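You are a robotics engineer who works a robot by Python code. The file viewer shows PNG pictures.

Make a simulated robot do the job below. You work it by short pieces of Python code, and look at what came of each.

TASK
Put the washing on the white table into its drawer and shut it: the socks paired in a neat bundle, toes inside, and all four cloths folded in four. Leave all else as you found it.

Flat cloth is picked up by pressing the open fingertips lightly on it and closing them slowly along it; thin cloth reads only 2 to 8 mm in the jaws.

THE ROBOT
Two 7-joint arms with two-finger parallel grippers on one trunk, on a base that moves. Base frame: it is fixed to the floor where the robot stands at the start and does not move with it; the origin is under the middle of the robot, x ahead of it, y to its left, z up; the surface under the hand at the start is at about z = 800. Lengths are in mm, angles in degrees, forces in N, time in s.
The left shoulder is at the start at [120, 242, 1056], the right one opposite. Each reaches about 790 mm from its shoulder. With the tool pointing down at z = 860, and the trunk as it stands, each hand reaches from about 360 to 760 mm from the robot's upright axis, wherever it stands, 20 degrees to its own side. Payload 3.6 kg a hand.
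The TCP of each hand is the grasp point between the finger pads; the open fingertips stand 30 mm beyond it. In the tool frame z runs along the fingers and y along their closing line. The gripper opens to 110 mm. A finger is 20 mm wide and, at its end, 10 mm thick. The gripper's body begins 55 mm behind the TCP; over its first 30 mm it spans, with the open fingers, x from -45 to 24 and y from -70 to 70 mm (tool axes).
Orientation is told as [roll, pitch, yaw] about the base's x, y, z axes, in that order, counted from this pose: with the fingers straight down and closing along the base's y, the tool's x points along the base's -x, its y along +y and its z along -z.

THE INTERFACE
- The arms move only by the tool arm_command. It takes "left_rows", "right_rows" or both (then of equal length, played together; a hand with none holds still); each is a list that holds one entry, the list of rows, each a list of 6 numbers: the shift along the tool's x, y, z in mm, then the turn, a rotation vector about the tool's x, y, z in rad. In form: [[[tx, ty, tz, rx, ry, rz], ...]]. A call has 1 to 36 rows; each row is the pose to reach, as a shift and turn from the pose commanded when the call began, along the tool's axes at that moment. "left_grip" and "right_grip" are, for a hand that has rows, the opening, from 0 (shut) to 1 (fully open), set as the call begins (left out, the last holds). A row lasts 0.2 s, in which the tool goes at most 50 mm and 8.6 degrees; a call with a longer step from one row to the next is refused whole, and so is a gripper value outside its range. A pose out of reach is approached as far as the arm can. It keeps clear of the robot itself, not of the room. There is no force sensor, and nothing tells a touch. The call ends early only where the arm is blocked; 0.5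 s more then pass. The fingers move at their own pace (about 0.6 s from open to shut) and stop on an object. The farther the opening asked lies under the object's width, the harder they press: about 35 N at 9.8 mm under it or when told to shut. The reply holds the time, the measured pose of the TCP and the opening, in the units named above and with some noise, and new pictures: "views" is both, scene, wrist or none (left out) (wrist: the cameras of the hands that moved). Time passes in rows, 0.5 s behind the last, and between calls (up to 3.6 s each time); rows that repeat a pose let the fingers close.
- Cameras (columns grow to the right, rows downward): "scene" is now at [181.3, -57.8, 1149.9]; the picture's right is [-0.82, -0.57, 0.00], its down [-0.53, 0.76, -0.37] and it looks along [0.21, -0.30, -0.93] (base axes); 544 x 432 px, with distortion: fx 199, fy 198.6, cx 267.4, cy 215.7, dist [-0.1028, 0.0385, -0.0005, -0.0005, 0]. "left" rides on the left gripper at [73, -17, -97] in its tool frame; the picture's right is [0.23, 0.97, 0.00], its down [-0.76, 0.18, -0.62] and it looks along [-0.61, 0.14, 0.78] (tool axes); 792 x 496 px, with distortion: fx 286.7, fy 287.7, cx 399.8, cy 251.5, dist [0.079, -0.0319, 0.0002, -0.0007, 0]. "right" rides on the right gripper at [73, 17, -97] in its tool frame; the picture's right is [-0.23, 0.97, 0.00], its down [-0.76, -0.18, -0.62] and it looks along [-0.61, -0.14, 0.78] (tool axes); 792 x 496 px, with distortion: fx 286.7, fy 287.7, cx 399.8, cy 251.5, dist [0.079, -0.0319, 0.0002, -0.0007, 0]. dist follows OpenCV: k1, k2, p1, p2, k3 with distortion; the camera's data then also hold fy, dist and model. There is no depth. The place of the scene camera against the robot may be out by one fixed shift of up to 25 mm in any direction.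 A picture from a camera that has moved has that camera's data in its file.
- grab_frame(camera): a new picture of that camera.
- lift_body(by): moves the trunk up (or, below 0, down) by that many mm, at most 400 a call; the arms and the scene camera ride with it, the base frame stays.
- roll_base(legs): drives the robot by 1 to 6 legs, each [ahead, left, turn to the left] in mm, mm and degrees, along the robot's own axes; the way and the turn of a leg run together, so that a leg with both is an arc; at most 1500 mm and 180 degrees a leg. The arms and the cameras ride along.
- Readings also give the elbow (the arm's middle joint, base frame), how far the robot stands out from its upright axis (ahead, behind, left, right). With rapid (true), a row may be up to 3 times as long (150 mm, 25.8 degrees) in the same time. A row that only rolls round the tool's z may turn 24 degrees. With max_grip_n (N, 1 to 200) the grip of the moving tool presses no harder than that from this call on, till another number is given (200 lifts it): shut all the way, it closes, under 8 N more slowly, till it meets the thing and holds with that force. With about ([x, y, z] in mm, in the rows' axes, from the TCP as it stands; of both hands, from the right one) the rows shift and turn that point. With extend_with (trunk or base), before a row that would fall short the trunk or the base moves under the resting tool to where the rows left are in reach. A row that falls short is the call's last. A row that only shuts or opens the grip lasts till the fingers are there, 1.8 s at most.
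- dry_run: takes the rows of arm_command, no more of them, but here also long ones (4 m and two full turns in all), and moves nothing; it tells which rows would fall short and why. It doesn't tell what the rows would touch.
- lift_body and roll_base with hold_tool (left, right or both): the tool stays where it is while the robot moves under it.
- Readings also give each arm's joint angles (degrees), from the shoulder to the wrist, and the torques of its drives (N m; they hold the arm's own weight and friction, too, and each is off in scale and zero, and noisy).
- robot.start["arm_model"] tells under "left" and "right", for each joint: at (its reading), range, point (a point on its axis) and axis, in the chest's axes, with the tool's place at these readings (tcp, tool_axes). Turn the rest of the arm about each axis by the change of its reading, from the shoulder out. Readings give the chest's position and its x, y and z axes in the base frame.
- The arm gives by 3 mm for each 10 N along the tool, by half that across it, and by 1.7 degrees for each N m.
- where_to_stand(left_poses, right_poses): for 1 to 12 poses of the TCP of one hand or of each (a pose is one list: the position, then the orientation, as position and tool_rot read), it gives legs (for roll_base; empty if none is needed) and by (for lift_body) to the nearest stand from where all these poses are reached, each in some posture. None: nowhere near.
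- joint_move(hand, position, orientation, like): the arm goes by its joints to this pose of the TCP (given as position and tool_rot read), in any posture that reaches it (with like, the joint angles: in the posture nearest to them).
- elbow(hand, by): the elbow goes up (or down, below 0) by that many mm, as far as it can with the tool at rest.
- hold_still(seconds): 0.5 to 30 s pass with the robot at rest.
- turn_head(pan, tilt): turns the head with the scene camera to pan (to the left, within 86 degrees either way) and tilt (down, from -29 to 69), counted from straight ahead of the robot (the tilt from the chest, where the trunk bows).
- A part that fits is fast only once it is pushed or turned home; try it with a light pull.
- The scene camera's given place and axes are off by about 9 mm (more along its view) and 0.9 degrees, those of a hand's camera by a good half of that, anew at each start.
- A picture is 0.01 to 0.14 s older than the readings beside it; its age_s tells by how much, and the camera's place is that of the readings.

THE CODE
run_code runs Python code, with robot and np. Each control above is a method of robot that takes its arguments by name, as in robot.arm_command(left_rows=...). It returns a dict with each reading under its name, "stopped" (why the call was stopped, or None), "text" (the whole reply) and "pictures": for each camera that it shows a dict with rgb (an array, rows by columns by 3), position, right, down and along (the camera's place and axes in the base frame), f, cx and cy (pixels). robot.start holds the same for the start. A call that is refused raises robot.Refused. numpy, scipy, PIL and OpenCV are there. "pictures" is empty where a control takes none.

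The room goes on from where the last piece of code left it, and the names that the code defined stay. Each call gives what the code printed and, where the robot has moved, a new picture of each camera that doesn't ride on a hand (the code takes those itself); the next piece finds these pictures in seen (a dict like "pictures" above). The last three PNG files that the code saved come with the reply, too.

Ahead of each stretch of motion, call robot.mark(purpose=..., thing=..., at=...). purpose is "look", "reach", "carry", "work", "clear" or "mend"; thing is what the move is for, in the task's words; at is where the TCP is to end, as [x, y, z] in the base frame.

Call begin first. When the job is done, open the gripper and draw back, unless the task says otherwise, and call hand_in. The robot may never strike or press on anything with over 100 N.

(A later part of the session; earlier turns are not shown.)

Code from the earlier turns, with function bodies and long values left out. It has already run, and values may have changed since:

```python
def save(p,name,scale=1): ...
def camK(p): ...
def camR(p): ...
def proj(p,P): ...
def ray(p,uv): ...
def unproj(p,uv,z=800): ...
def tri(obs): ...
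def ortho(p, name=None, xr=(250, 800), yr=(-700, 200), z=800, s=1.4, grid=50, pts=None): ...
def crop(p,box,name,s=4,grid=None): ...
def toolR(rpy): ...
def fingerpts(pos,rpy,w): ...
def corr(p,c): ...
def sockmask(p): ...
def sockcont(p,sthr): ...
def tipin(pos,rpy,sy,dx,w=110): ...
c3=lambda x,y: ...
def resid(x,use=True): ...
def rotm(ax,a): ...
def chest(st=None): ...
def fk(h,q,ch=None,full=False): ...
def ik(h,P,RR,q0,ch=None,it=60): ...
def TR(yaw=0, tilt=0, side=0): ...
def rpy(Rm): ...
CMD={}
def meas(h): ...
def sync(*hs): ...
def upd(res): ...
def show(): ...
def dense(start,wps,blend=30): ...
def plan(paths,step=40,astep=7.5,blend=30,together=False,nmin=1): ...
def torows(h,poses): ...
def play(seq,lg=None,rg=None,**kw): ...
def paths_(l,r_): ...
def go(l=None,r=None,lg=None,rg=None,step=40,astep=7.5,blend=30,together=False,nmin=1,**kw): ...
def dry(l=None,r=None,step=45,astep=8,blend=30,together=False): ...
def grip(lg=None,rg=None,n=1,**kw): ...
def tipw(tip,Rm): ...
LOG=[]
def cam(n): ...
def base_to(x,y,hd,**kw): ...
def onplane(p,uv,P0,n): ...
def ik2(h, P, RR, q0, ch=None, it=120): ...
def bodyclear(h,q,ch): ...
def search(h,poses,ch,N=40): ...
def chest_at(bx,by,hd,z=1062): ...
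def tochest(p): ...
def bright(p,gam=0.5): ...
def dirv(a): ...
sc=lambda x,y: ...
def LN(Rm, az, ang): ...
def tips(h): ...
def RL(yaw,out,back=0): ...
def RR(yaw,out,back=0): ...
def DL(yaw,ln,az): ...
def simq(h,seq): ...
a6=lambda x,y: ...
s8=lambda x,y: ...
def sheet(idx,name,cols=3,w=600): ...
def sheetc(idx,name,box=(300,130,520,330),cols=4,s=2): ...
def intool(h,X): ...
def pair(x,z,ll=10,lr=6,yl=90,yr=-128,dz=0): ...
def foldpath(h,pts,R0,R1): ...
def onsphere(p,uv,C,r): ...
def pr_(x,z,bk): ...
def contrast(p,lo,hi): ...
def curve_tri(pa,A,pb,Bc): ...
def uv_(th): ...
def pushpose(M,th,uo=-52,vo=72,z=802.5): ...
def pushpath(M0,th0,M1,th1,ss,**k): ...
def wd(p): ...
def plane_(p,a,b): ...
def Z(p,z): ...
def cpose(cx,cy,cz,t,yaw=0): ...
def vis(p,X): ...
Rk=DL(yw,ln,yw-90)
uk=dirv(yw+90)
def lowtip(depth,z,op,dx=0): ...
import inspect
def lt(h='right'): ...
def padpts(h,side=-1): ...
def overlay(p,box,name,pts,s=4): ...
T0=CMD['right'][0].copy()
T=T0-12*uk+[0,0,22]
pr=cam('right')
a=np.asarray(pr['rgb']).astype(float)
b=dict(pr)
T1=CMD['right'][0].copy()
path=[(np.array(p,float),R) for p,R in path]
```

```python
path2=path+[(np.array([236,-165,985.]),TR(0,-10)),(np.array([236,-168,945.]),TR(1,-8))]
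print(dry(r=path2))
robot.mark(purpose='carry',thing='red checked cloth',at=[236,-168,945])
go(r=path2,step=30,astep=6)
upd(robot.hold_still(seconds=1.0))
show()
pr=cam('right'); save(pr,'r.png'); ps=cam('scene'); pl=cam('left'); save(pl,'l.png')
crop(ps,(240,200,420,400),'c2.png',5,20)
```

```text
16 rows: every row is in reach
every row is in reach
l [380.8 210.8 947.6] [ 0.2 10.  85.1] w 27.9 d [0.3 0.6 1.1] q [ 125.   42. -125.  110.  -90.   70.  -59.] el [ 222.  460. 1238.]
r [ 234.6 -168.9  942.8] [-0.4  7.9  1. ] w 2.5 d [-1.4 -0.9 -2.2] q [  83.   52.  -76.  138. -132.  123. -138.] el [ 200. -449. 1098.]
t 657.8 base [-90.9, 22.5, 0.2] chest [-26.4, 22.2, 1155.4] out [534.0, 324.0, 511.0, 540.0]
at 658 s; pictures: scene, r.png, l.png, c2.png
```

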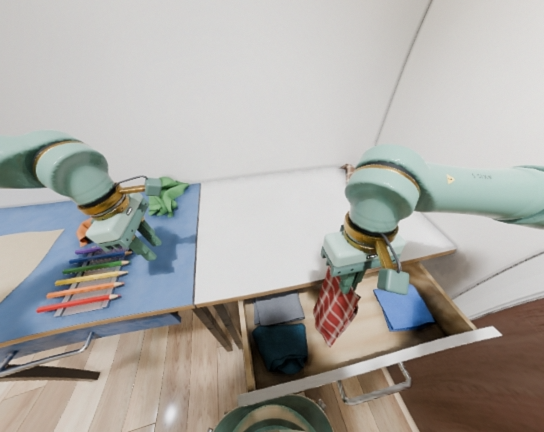

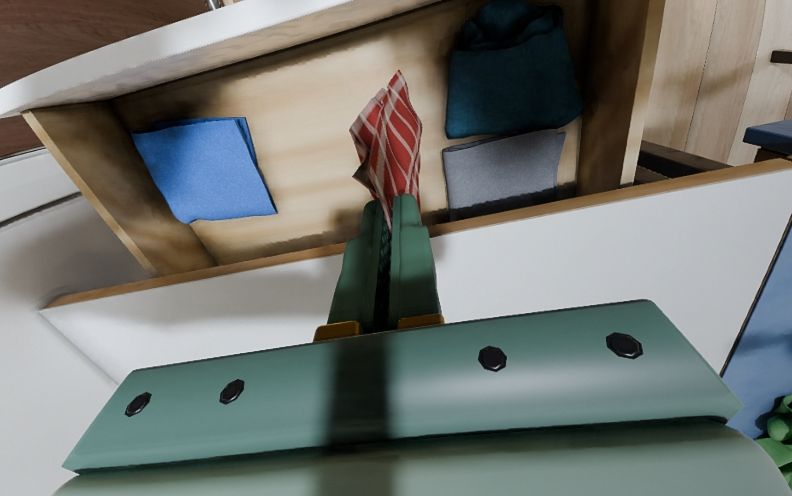

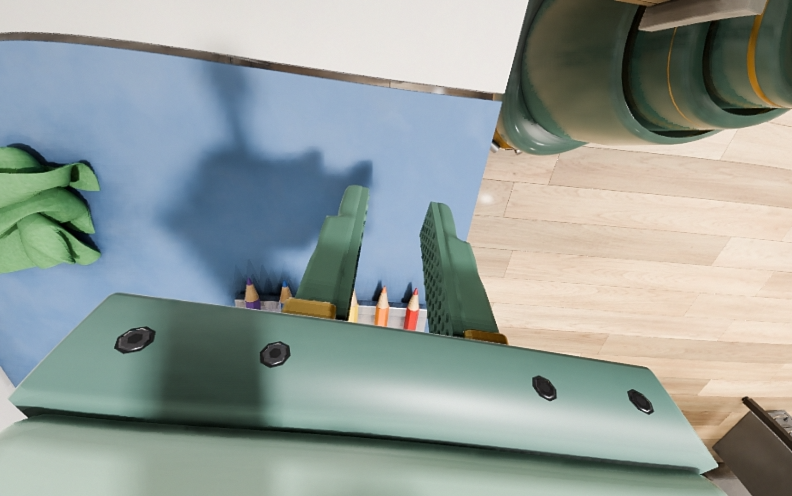

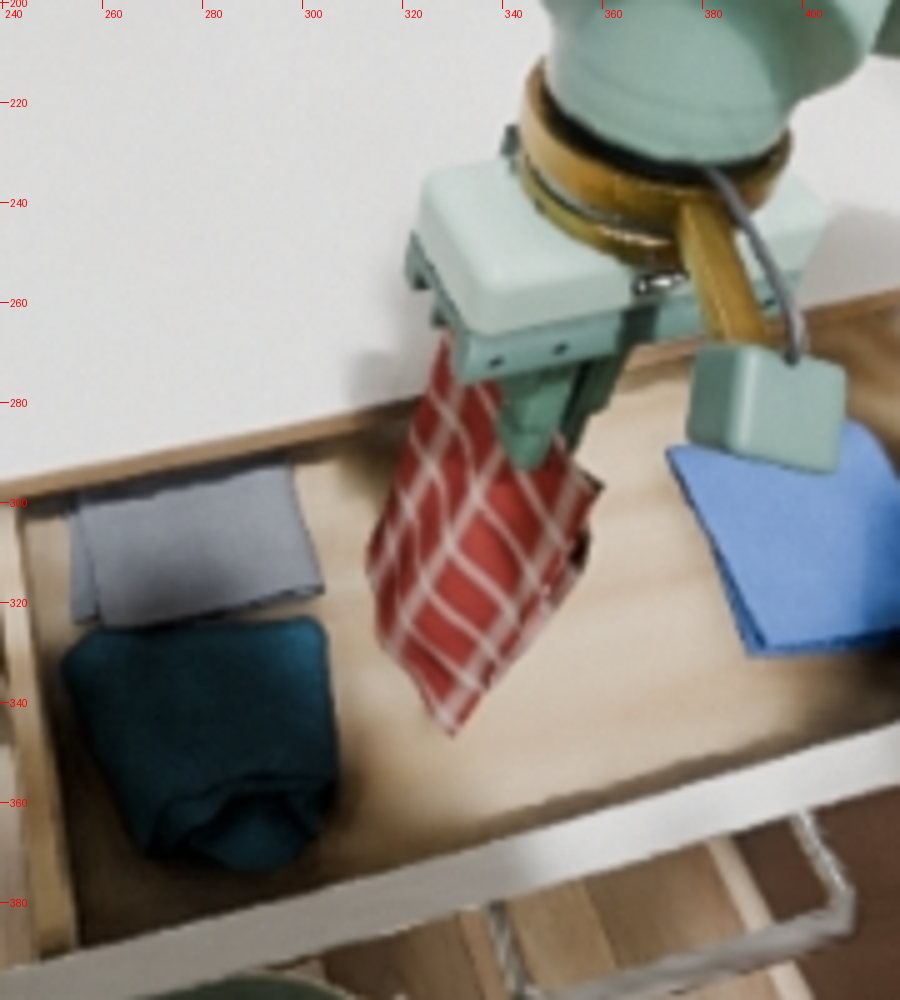

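```python
a=np.asarray(pr['rgb']).astype(float); b=dict(pr); b['rgb']=np.clip(255*(a/255)**0.7,0,255)
crop(b,(330,50,450,240),'c1.png',6,10)
a=np.asarray(ps['rgb']).astype(float); b=dict(ps); b['rgb']=np.clip(255*(a/255)**0.7,0,255)
crop(b,(300,255,375,355),'c2.png',11,5)
```

```text
at 658 s; pictures: c1.png, c2.png
```

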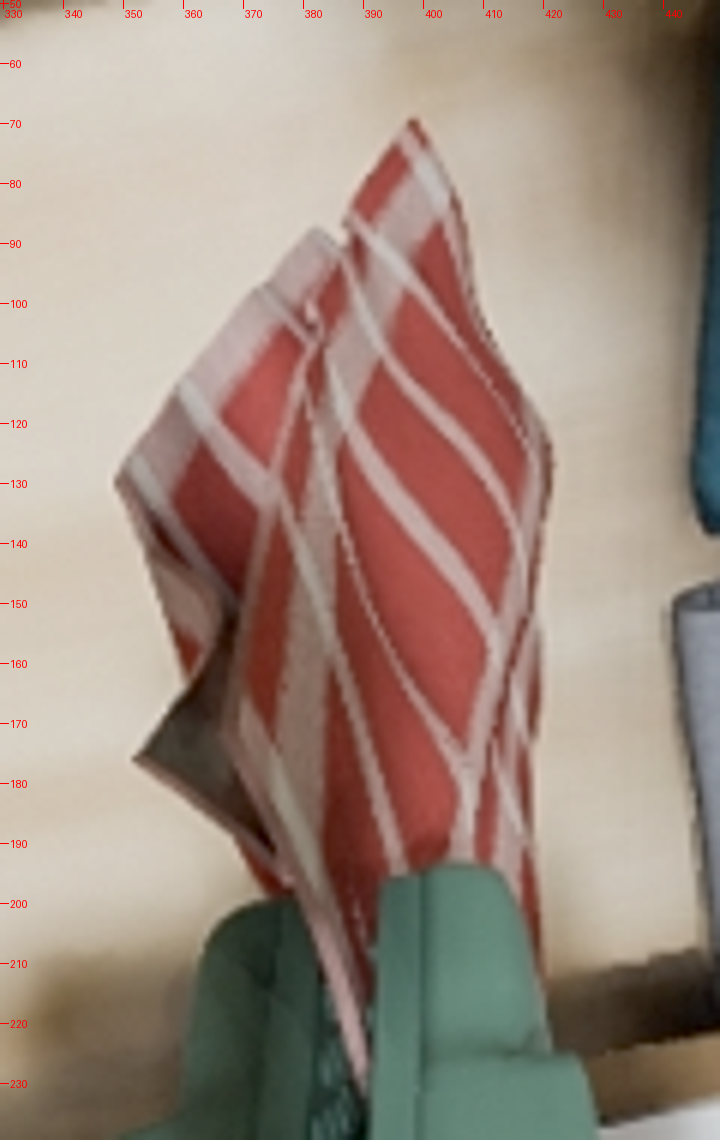

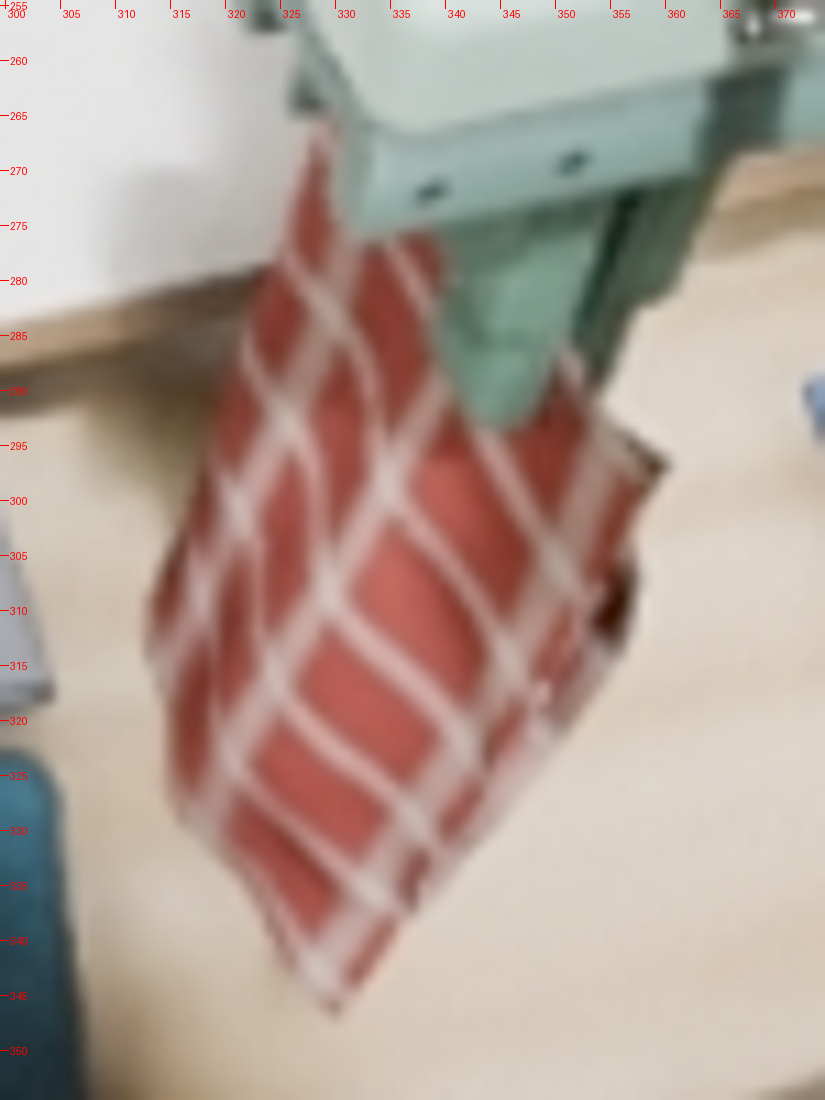

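```python
for k,(a,b) in {'corner':((330,347),(398.5,69.5)),'x1':((328.5,343),(402,80)),'x2':((334,335.5),(393,90)),'x3':((338,328.5),(390,102)),'m1':((320,324),(418,125)),'m2':((324.5,316),(416,142)),'m3':((329.5,309),(412,158)),'m4':((335,299),(407,178)),'m0':((317.5,329),(420.5,124)),'bh':((356,314),(349,130)),'bc':((360,297),(352,176))}.items():
    X,e=tri([(ps,a),(pr,b)]);print(k,X.round(1),np.round(e,1),intool('right',X).round(1))
for uv in [(313,313),(314,316),(328,266)]:
    print(uv,[unproj(ps,uv,z).round(0) for z in (690,700,920)])
```

```text
corner [ 169.9 -160.7  715.9] [0.2 0.2] [ 32.4   9.4 233.7]
x1 [ 178.5 -159.   719.7] [0.4 0.4] [ 24.3  10.8 228.7]
x2 [ 184.4 -166.4  758.3] [0.4 0.4] [ 24.    3.4 189.6]
x3 [ 190.2 -168.3  794.8] [0.1 0.1] [ 23.4   1.4 152.8]
m1 [ 219.5 -149.9  734. ] [1.6 1.6] [-14.4  19.2 208.8]
m2 [ 225.7 -154.1  776.7] [0.5 0.5] [-14.5  15.  165.6]
m3 [ 228.9 -158.5  814.2] [0.3 0.3] [-12.4  10.5 128.1]
m4 [ 231.8 -161.9  858.8] [1.1 1.1] [-9.1  7.1 83.6]
m0 [ 220.5 -148.4  697.8] [1.9 1.9] [-20.5  20.8 244.5]
bh [ 195.4 -190.1  861.4] [0.5 0.5] [ 27.8 -20.5  86.1]
bc [ 204.7 -178.5  929.2] [0.6 0.6] [27.9 -9.1 17.7]
(313, 313) [array([[ 263., -152.,  690.]]), array([[ 260., -149.,  700.]]), array([[197., -92., 920.]])]
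(314, 316) [array([[ 255., -152.,  690.]]), array([[ 252., -150.,  700.]]), array([[192., -92., 920.]])]
(328, 266) [array([[ 398., -248.,  690.]]), array([[ 393., -244.,  700.]]), array([[ 278., -150.,  920.]])]
at 658 s; pictures: none, as the robot has not moved
```

```python
path=[((229,-168,915),TR(1,-6)),((226,-172,895),TR(1,-5)),((226,-195,868),TR(1,-4)),((226,-258,840),TR(1,-3)),((227,-315,802),TR(1,-3)),((228,-350,762),TR(1,-3))]
path=[(np.array(p,float),R) for p,R in path]
print([wd(q) for q in path]); t=dry(r=path)
if 'every row' in t:
    robot.mark(purpose='work',thing='red checked cloth',at=[228,-350,762])
    go(r=path,step=18,blend=15)
    show()
    pr=cam('right'); save(pr,'r.png'); ps=cam('scene')
    ortho(pr,'o.png',(130,380),(-400,-100),667,3,20)
```

```text
[266, 264, 265, 274, 306, 341]
7 rows: every row is in reach
l [381.6 211.2 948.1] [ 0.2 10.  85.1] w 27.9 d [1.1 1.  1.6] q [ 125.   42. -125.  110.  -90.   70.  -59.] el [ 222.  460. 1238.]
r [ 227.1 -351.6  761.1] [-0.2  2.7  0.8] w 2.5 d [-0.9 -1.6 -0.9] q [  58.   81.  -87.  123. -138.   76. -153.] el [  57. -522. 1103.]
t 662.9 base [-90.9, 22.5, 0.2] chest [-26.5, 22.0, 1155.5] out [534.0, 324.0, 511.0, 611.0]
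at 663 s; pictures: scene, r.png, o.png
```

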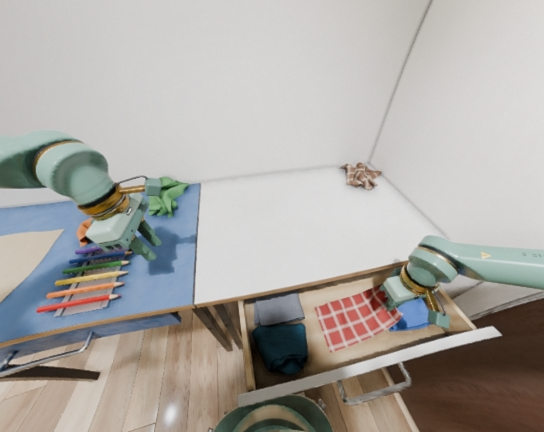

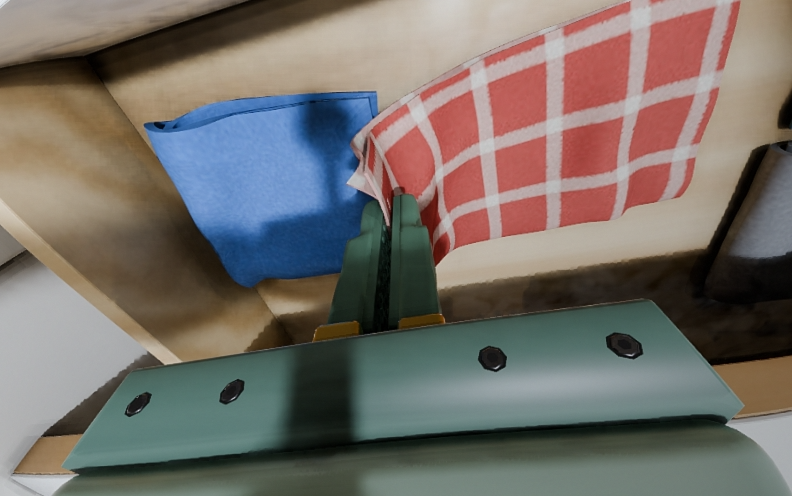

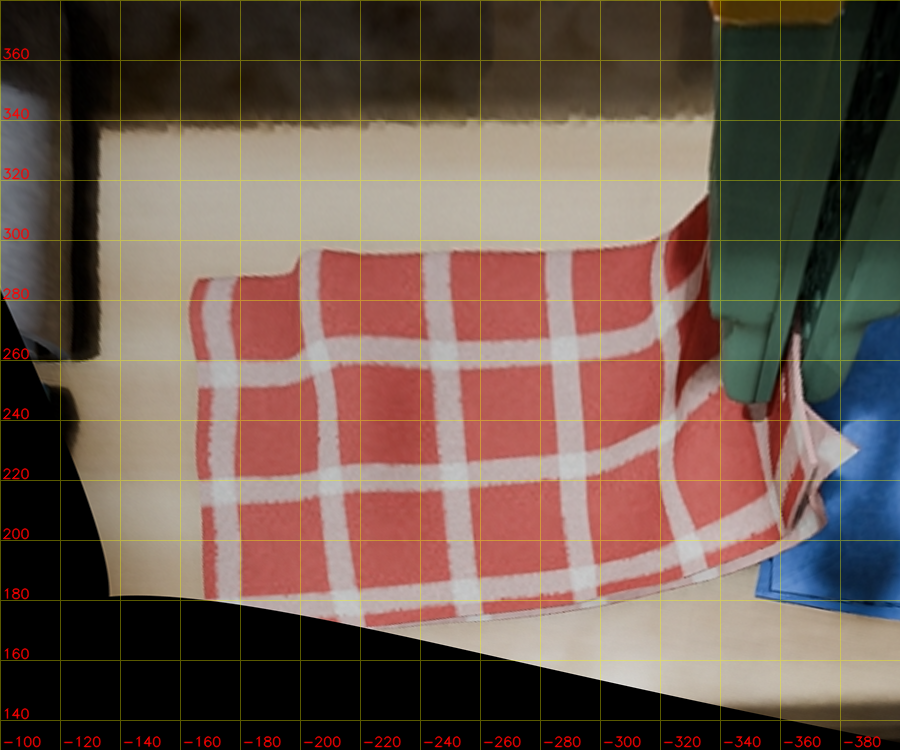

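```python
R1=LN(TR(3,-5),93,25)
fp=foldpath('right',[(222,-325,752),(216,-288,763),(211,-239,748),(208,-206,718),(207,-188,689)],CMD['right'][1],R1)
P,Rm=fp[-1]
C=P+Rm@np.array([73,17,-97]);rt=Rm@np.array([-0.23,0.97,0]);dn=Rm@np.array([-0.76,-0.18,-0.62])
print('cam',C.round(),[ (C+21*a*rt+21*b*dn).round() for a in(-1,1) for b in (-1,1)])
print('body',[(P+Rm@np.array([a,70,-55])).round() for a in (-45,24)])
print([wd(q) for q in fp]);t=dry(r=fp)
if 'every row' in t:
    robot.mark(purpose='work',thing='red checked cloth',at=fp[-1][0].tolist())
    go(r=fp,step=18,blend=20)
    show()
    pr=cam('right'); save(pr,'r.png'); ps=cam('scene')
    crop(ps,(270,250,420,400),'c2.png',6,20)
```

```text
cam [ 142. -120.  802.] [array([ 121., -141.,  799.]), array([ 155., -136.,  823.]), array([ 129., -104.,  781.]), array([162., -99., 805.])]
body [array([254., -88., 733.]), array([185., -89., 738.])]
[313, 293, 303, 335, 371]
6 rows: every row is in reach
l [381.8 211.1 948. ] [ 0.2 10.  85.1] w 27.9 d [1.3 0.9 1.5] q [ 125.   42. -125.  110.  -90.   70.  -59.] el [ 222.  460. 1238.]
r [ 209.7 -176.2  715. ] [-25.1   4.3   0.6] w 2.5 d [ 0.7 -0.9 -1.1] q [  77.   29. -120.  116. -156.  109. -117.] el [ 251. -346. 1027.]
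t 666.0 base [-90.9, 22.5, 0.2] chest [-26.0, 22.3, 1153.7] out [534.0, 324.0, 511.0, 444.0]
at 666 s; pictures: scene, r.png, c2.png
```

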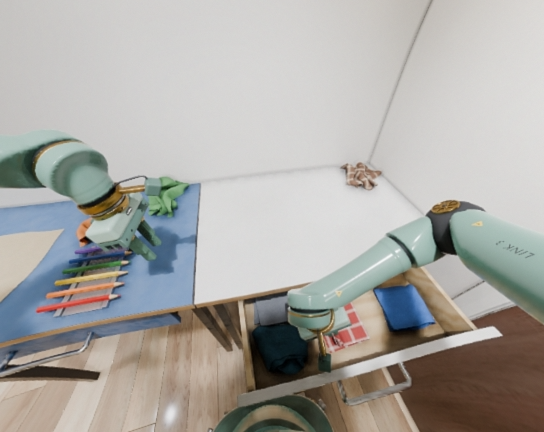

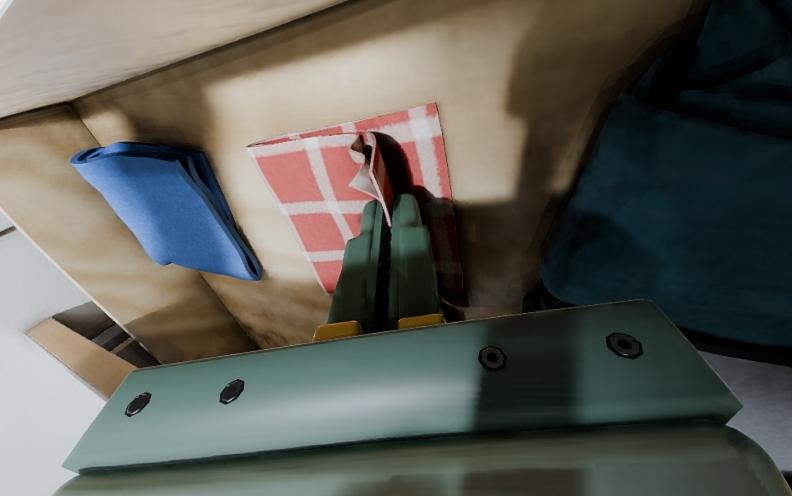

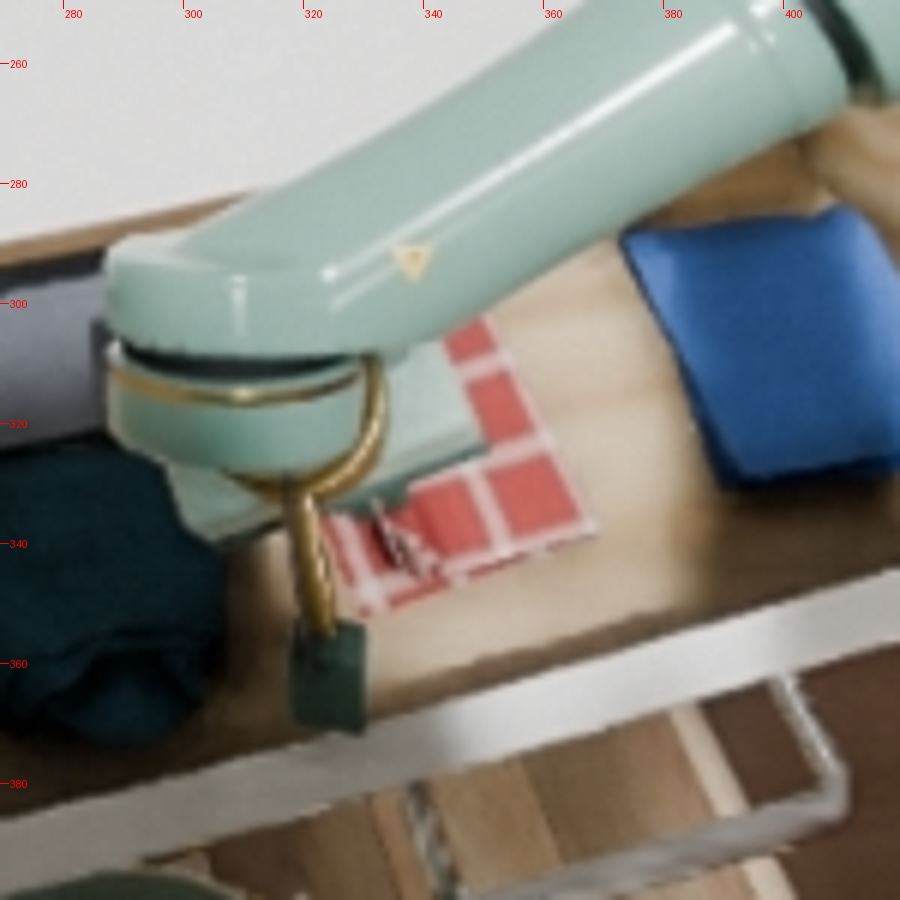

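```python
crop(pr,(230,80,490,320),'c1.png',4,20)
ortho(pr,'o.png',(140,320),(-320,-140),667,5,20)
ortho(pr,'o2.png',(140,320),(-320,-140),675,5,20)
```

```text
at 666 s; pictures: c1.png, o.png, o2.png
```

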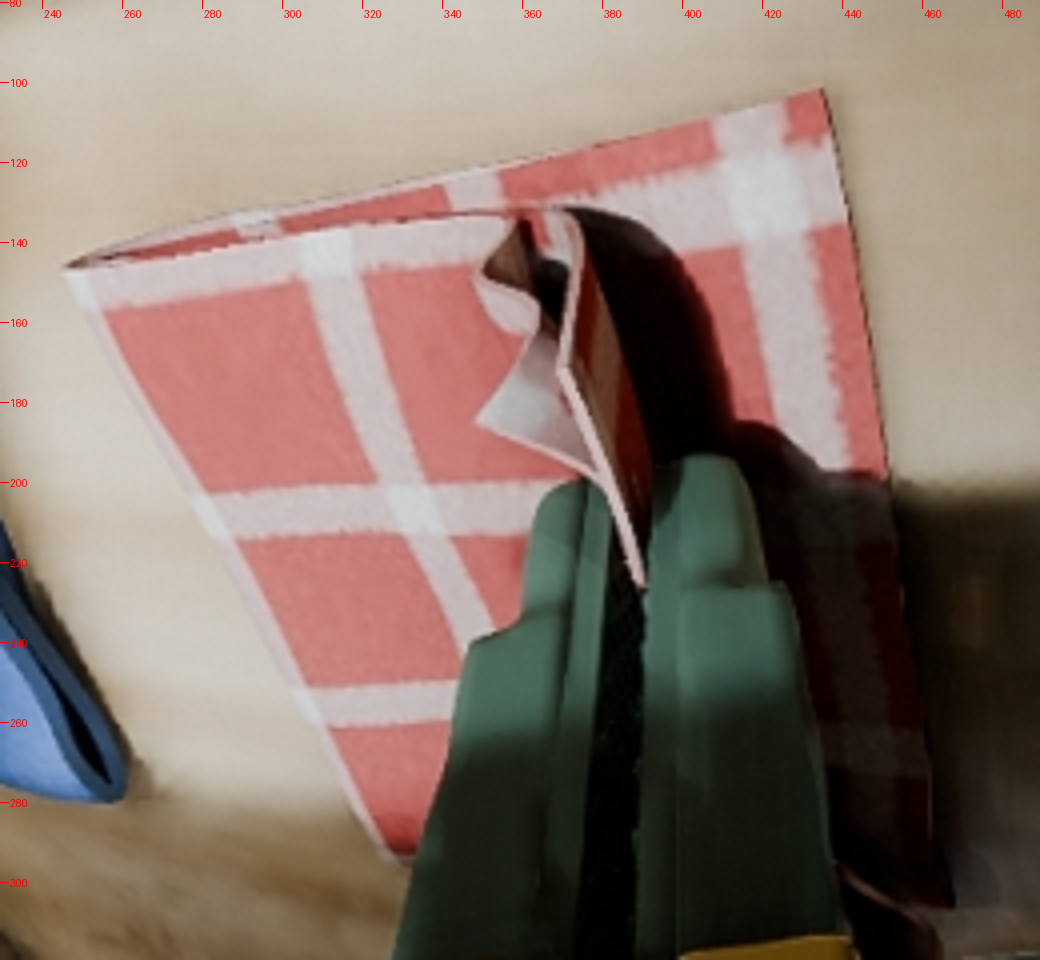

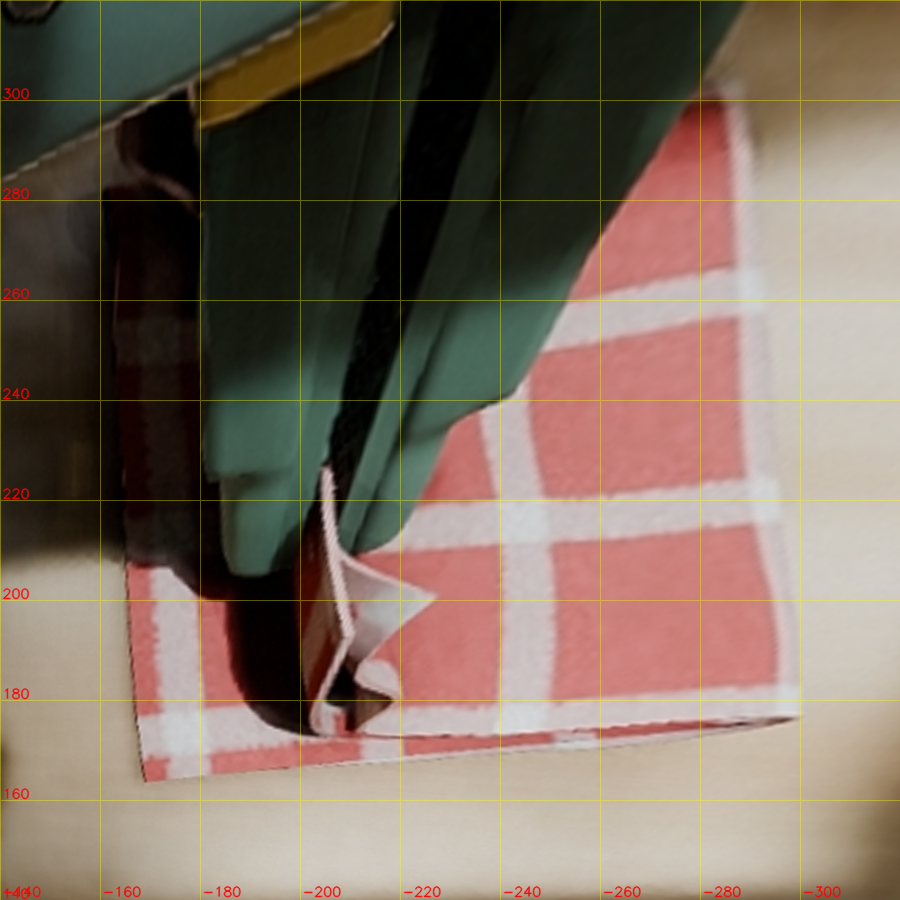

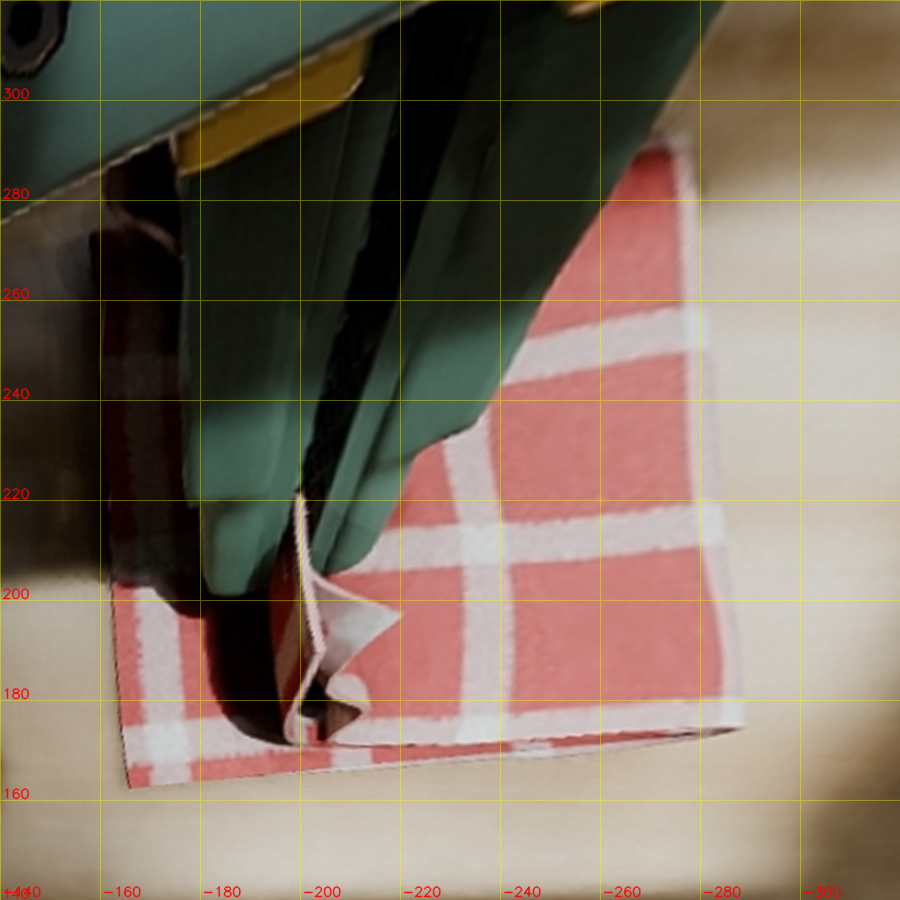

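```python
P,Rm=CMD['right']
robot.mark(purpose='clear',thing='red checked cloth',at=(P-75*Rm[:,2]).tolist())
grip(rg=40,max_grip_n=100)
go(r=[(P-25*Rm[:,2],Rm),(P-60*Rm[:,2]+[8,0,25],LN(TR(3,-6),93,14))],step=25)
show()
pr=cam('right'); save(pr,'r.png'); ps=cam('scene')
ortho(pr,'o.png',(140,320),(-320,-140),670,5,20)
```

```text
l [381.7 211.4 947.9] [ 0.2 10.1 85.1] w 27.9 d [1.2 1.2 1.4] q [ 125.   43. -125.  110.  -90.   70.  -59.] el [ 222.  460. 1238.]
r [ 222.6 -149.1  795.2] [-14.6   5.5   1.8] w 39.8 d [ 1.7  0.7 -0.1] q [  85.   35. -111.  127. -147.  108. -119.] el [ 254. -378. 1069.]
t 668.7 base [-90.9, 22.5, 0.2] chest [-26.0, 22.5, 1153.7] out [534.0, 324.0, 511.0, 470.0]
at 669 s; pictures: scene, r.png, o.png
```

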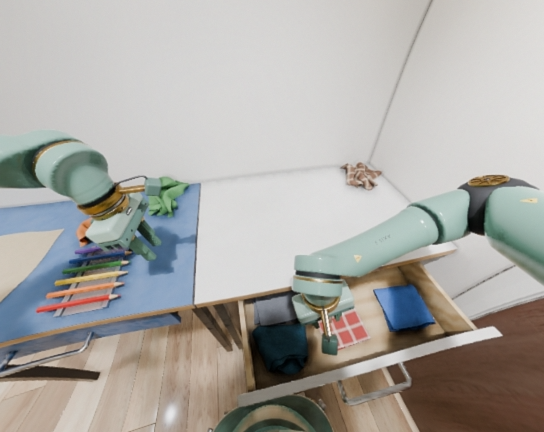

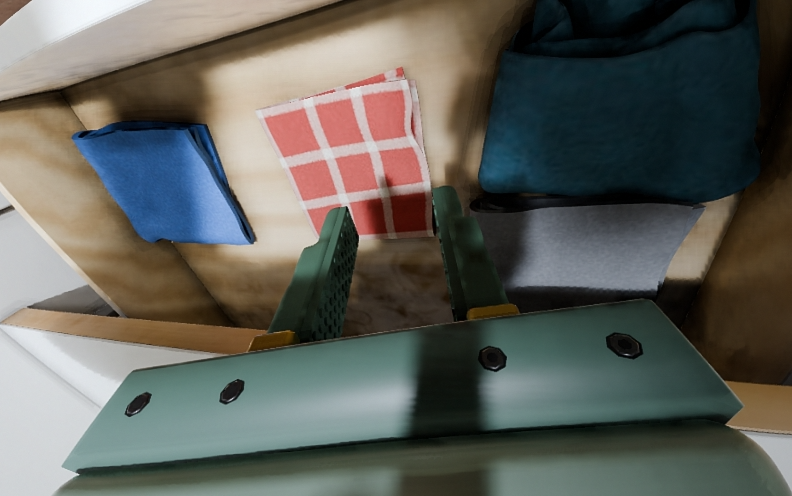

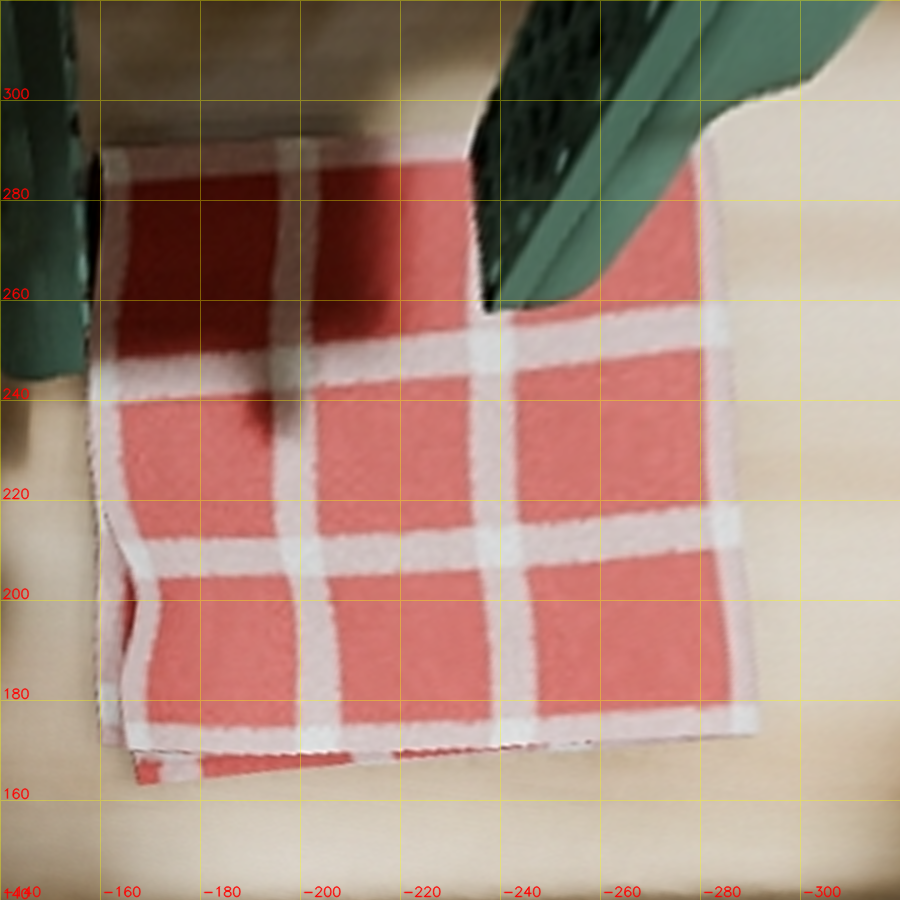

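```python
print(type(LOG),len(LOG)); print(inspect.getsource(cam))
for i,e in list(enumerate(LOG))[-70:]:
    p=e if isinstance(e,dict) else e[-1]
    uv=proj(p,[715,-510,815])[0]
    h,w=np.asarray(p['rgb']).shape[:2]
    if 0<uv[0]<w and 0<uv[1]<h and w>600: print(i,[x for x in e if not isinstance(x,dict)] if not isinstance(e,dict) else {k:e[k] for k in e if k in('t','name')},uv.round(),np.round(p['position']),round(np.linalg.norm(np.array(p['position'])-[715,-510,815])))
crop(ps,(330,150,400,200),'c2.png',14,10)
```

```text
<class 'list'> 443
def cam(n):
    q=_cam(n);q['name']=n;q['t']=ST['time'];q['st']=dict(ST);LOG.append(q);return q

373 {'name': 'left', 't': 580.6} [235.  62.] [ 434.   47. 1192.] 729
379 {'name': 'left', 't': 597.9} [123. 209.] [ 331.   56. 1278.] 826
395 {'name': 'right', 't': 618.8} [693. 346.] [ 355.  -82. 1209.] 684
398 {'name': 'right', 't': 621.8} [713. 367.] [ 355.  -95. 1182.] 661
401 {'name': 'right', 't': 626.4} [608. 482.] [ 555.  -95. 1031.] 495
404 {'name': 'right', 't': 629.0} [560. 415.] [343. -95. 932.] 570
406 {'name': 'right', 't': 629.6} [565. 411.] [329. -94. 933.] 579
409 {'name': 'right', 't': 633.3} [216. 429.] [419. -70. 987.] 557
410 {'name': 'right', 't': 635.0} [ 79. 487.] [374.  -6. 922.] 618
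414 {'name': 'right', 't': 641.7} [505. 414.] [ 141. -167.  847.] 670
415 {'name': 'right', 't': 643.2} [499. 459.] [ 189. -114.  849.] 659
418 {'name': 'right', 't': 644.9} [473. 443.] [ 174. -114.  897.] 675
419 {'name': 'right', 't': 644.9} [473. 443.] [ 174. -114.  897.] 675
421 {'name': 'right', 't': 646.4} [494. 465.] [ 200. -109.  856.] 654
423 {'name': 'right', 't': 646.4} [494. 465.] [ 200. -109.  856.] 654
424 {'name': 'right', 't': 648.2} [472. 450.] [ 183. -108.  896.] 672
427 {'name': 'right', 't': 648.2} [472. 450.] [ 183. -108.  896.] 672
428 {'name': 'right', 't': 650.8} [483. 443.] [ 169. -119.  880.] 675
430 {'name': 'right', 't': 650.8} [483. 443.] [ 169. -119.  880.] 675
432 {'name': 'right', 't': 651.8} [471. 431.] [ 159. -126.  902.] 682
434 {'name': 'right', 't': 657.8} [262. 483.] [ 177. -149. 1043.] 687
at 669 s; pictures: c2.png
```

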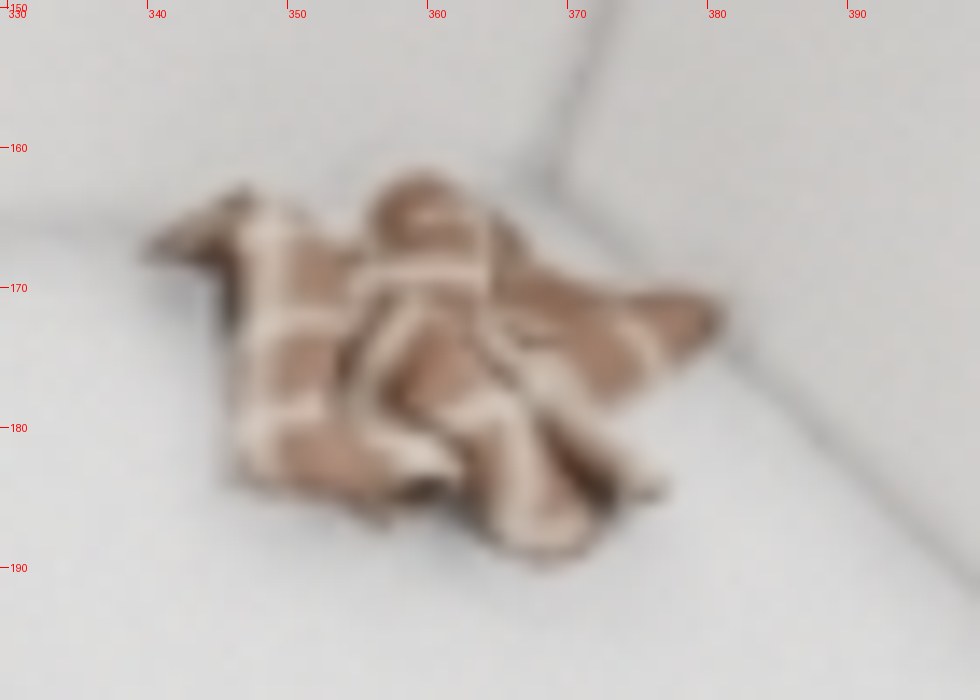

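```python
c=[]
for i,p in enumerate(LOG):
    uv=proj(p,[715,-510,815])[0]
    h,w=np.asarray(p['rgb']).shape[:2]
    if 0<uv[0]<w and 0<uv[1]<300 and w>600: c.append((round(np.linalg.norm(np.array(p['position'])-[715,-510,815])),i,p['name'],p['t'],uv.round(),np.round(p['position'])))
c.sort(key=lambda x:x[0])
for x in c[:10]: print(x)
for k,x in enumerate(c[:3]):
    u,v=x[4].astype(int);crop(LOG[x[1]],(max(0,u-90),max(0,v-80),min(792,u+90),v+80),f'c{k}.png',5,20)
```

```text
(308, 84, 'right', 239.8, array([774., 211.]), array([ 509., -353.,  983.]))
(308, 86, 'right', 239.8, array([774., 211.]), array([ 509., -353.,  983.]))
(337, 358, 'right', 559.6, array([702.,  18.]), array([ 604., -307., 1060.]))
(459, 17, 'right', 94.0, array([693., 295.]), array([ 408., -256., 1043.]))
(459, 23, 'right', 105.3, array([694., 294.]), array([ 408., -256., 1043.]))
(695, 226, 'left', 423.0, array([352.,   8.]), array([ 403.,   49., 1083.]))
(699, 362, 'right', 567.2, array([606., 266.]), array([ 453.,  -25., 1244.]))
(699, 365, 'right', 571.6, array([606., 266.]), array([ 453.,  -25., 1244.]))
(708, 105, 'left', 268.4, array([394.,  17.]), array([ 400.,   63., 1087.]))
(709, 103, 'left', 265.2, array([395.,  16.]), array([ 401.,   63., 1088.]))
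at 669 s; pictures: c0.png, c1.png, c2.png
```

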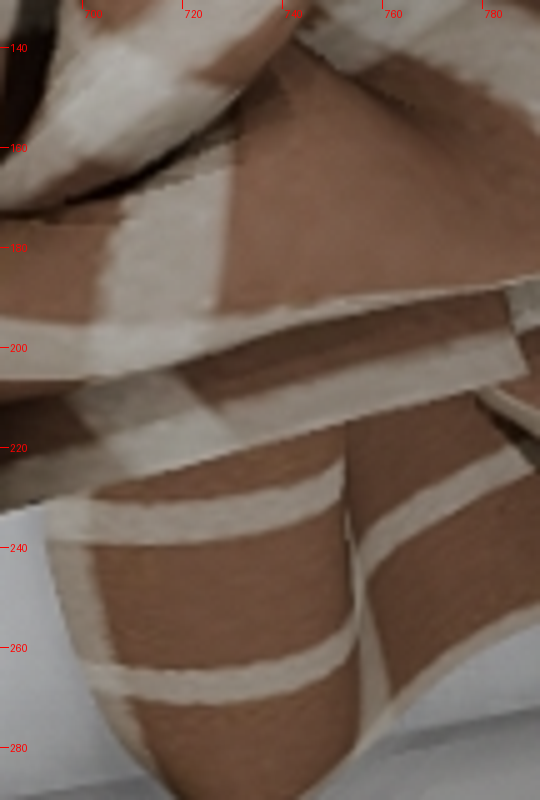

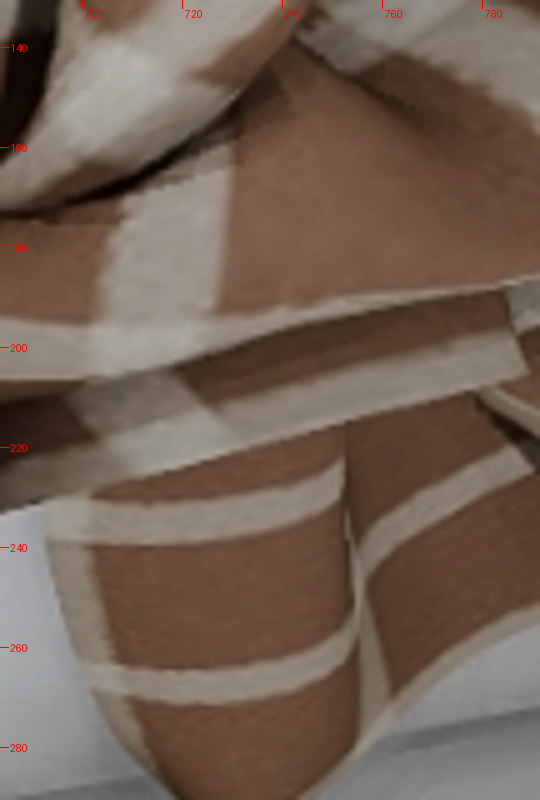

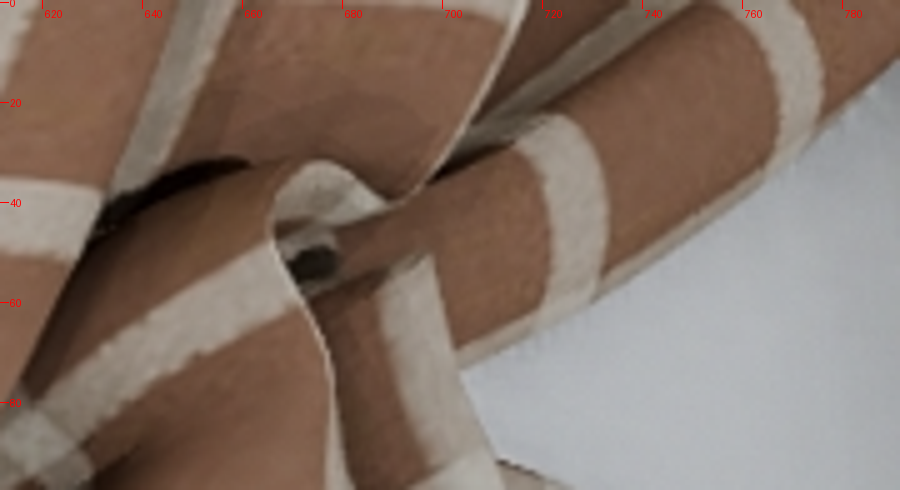

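```python
crop(LOG[358],(520,0,792,200),'c0.png',4,20)
crop(LOG[84],(580,40,792,320),'c1.png',4,20)
crop(LOG[17],(580,180,792,400),'c2.png',4,20)
```

```text
at 669 s; pictures: c0.png, c1.png, c2.png
```

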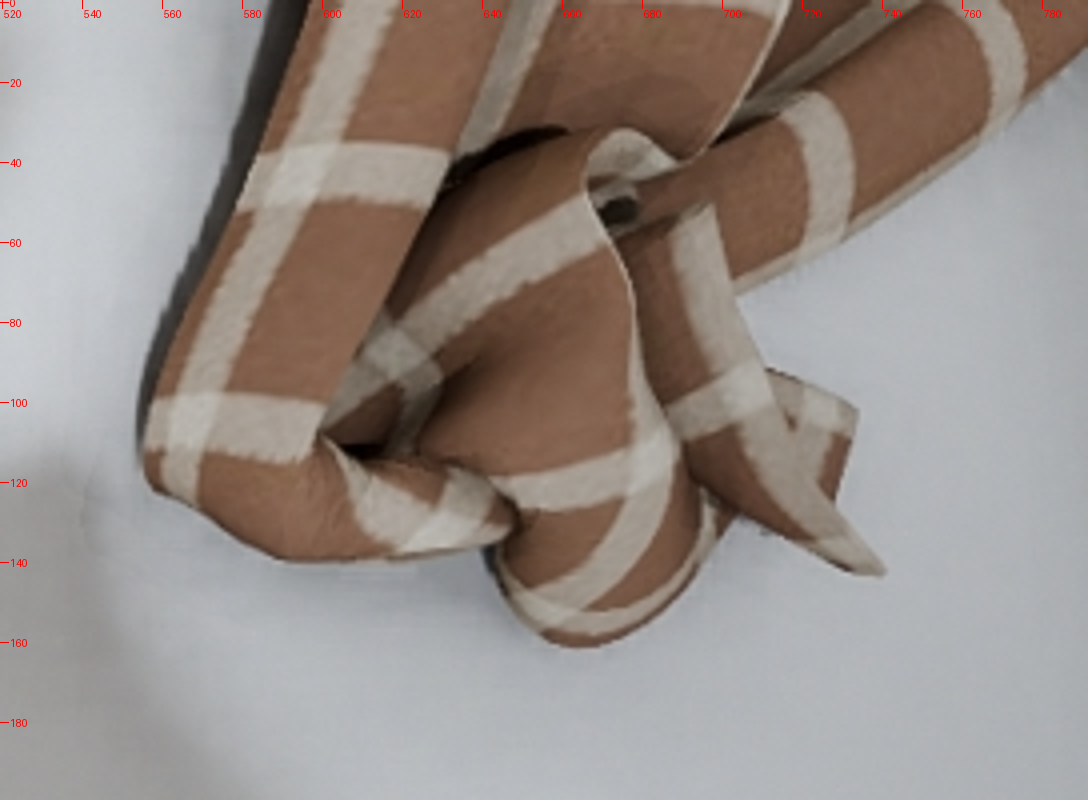

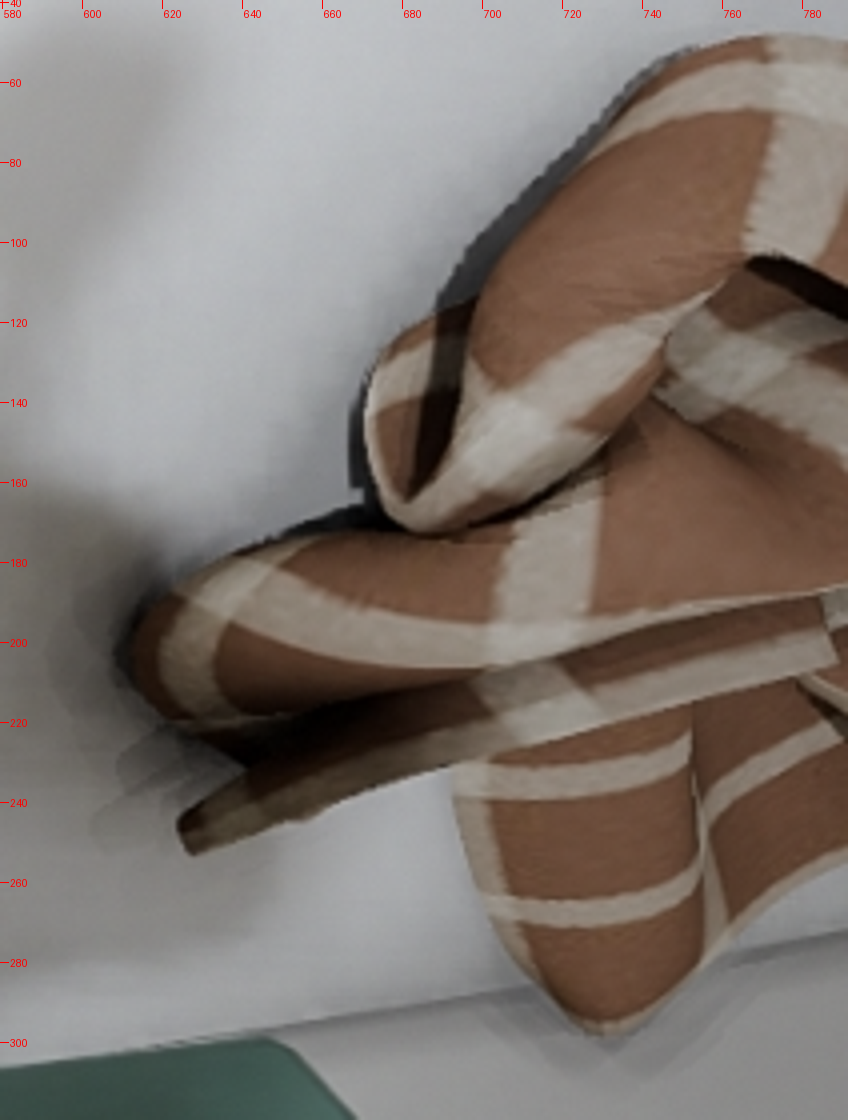

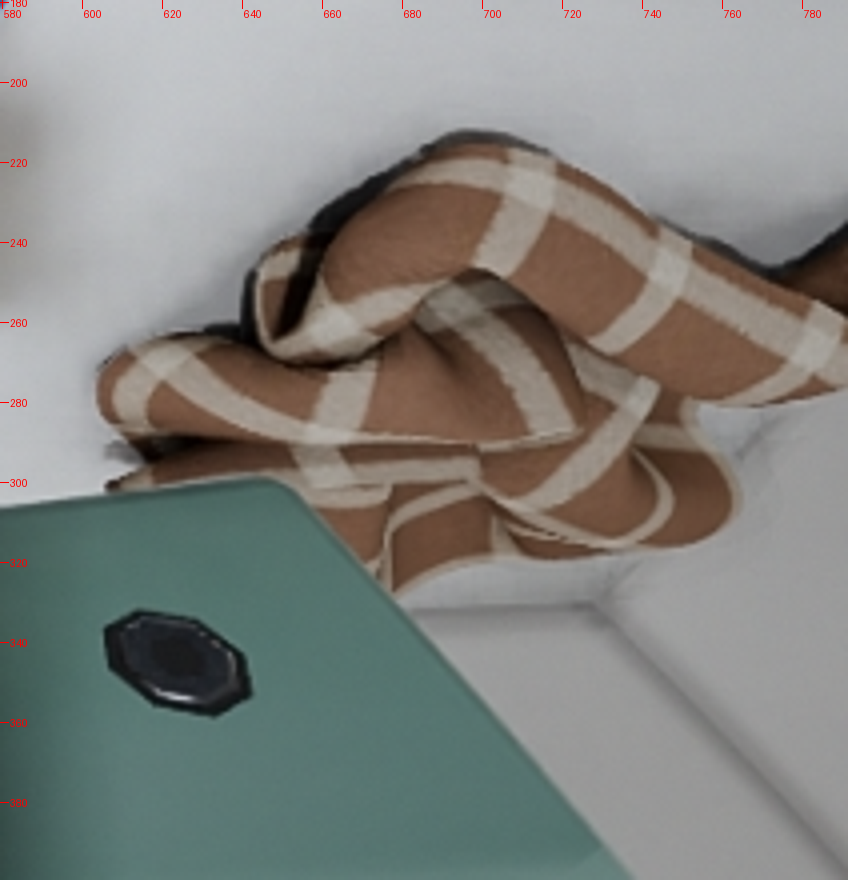

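```python
A,B,C_=LOG[358],LOG[84],LOG[17]
F={'tip':[(A,(740,143)),(B,(627,253)),(C_,(606,301))],
'lobeX':[(A,(660,151)),(B,(636,185)),(C_,(620,270))],
'lobeX2':[(A,(682,116)),(B,(712,200)),(C_,(662,286))],
'pieceX':[(A,(705,98)),(B,(716,217)),(C_,(660,297))],
'leftX':[(A,(568,105)),(B,(779,60)),(C_,(712,224))],
'leftTip':[(A,(647,131)),(B,(684,171)),(C_,(652,268))],
'leftX2':[(A,(596,42)),(C_,(747,249))],
'hemloop':[(A,(667,50)),(C_,(725,287))],
}
PT={}
for k,o in F.items():
    X,e=tri(o);PT[k]=X;print(k,X.round(1),np.round(e,1))
for k,uv in {'corner':(733,102),'lobe_end':(665,161),'lobe_l':(643,140),'lobe_r':(697,135)}.items(): print(k,unproj(A,uv,802).round(1),unproj(A,uv,812).round(1))
ortho(A,'o.png',(600,780),(-600,-400),815,5,20)
```

```text
tip [ 625.3 -515.1  821.1] [1.4 2.6 3.3]
lobeX [ 631.6 -475.6  807.8] [1.1 2.3 1.4]
lobeX2 [ 647.  -469.2  840.8] [0.3 0.9 1. ]
pieceX [ 655.2 -485.1  838.7] [0.1 1.4 1.4]
leftX [ 677.4 -414.7  818.1] [0.9 1.  0.1]
leftTip [ 645.5 -461.1  822.3] [0.2 0.5 0.5]
leftX2 [ 710.2 -434.1  829.7] [1. 1.]
hemloop [ 683.7 -456.5  854.6] [0.3 0.3]
corner [[ 656.6 -532.7  802. ]] [[ 654.5 -523.9  812. ]]
lobe_end [[ 624.2 -483.3  802. ]] [[ 623.4 -476.4  812. ]]
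lobe_l [[ 643.3 -470.7  802. ]] [[ 641.7 -464.4  812. ]]
lobe_r [[ 638.4 -506.3  802. ]] [[ 637.  -498.6  812. ]]
at 669 s; pictures: o.png
```

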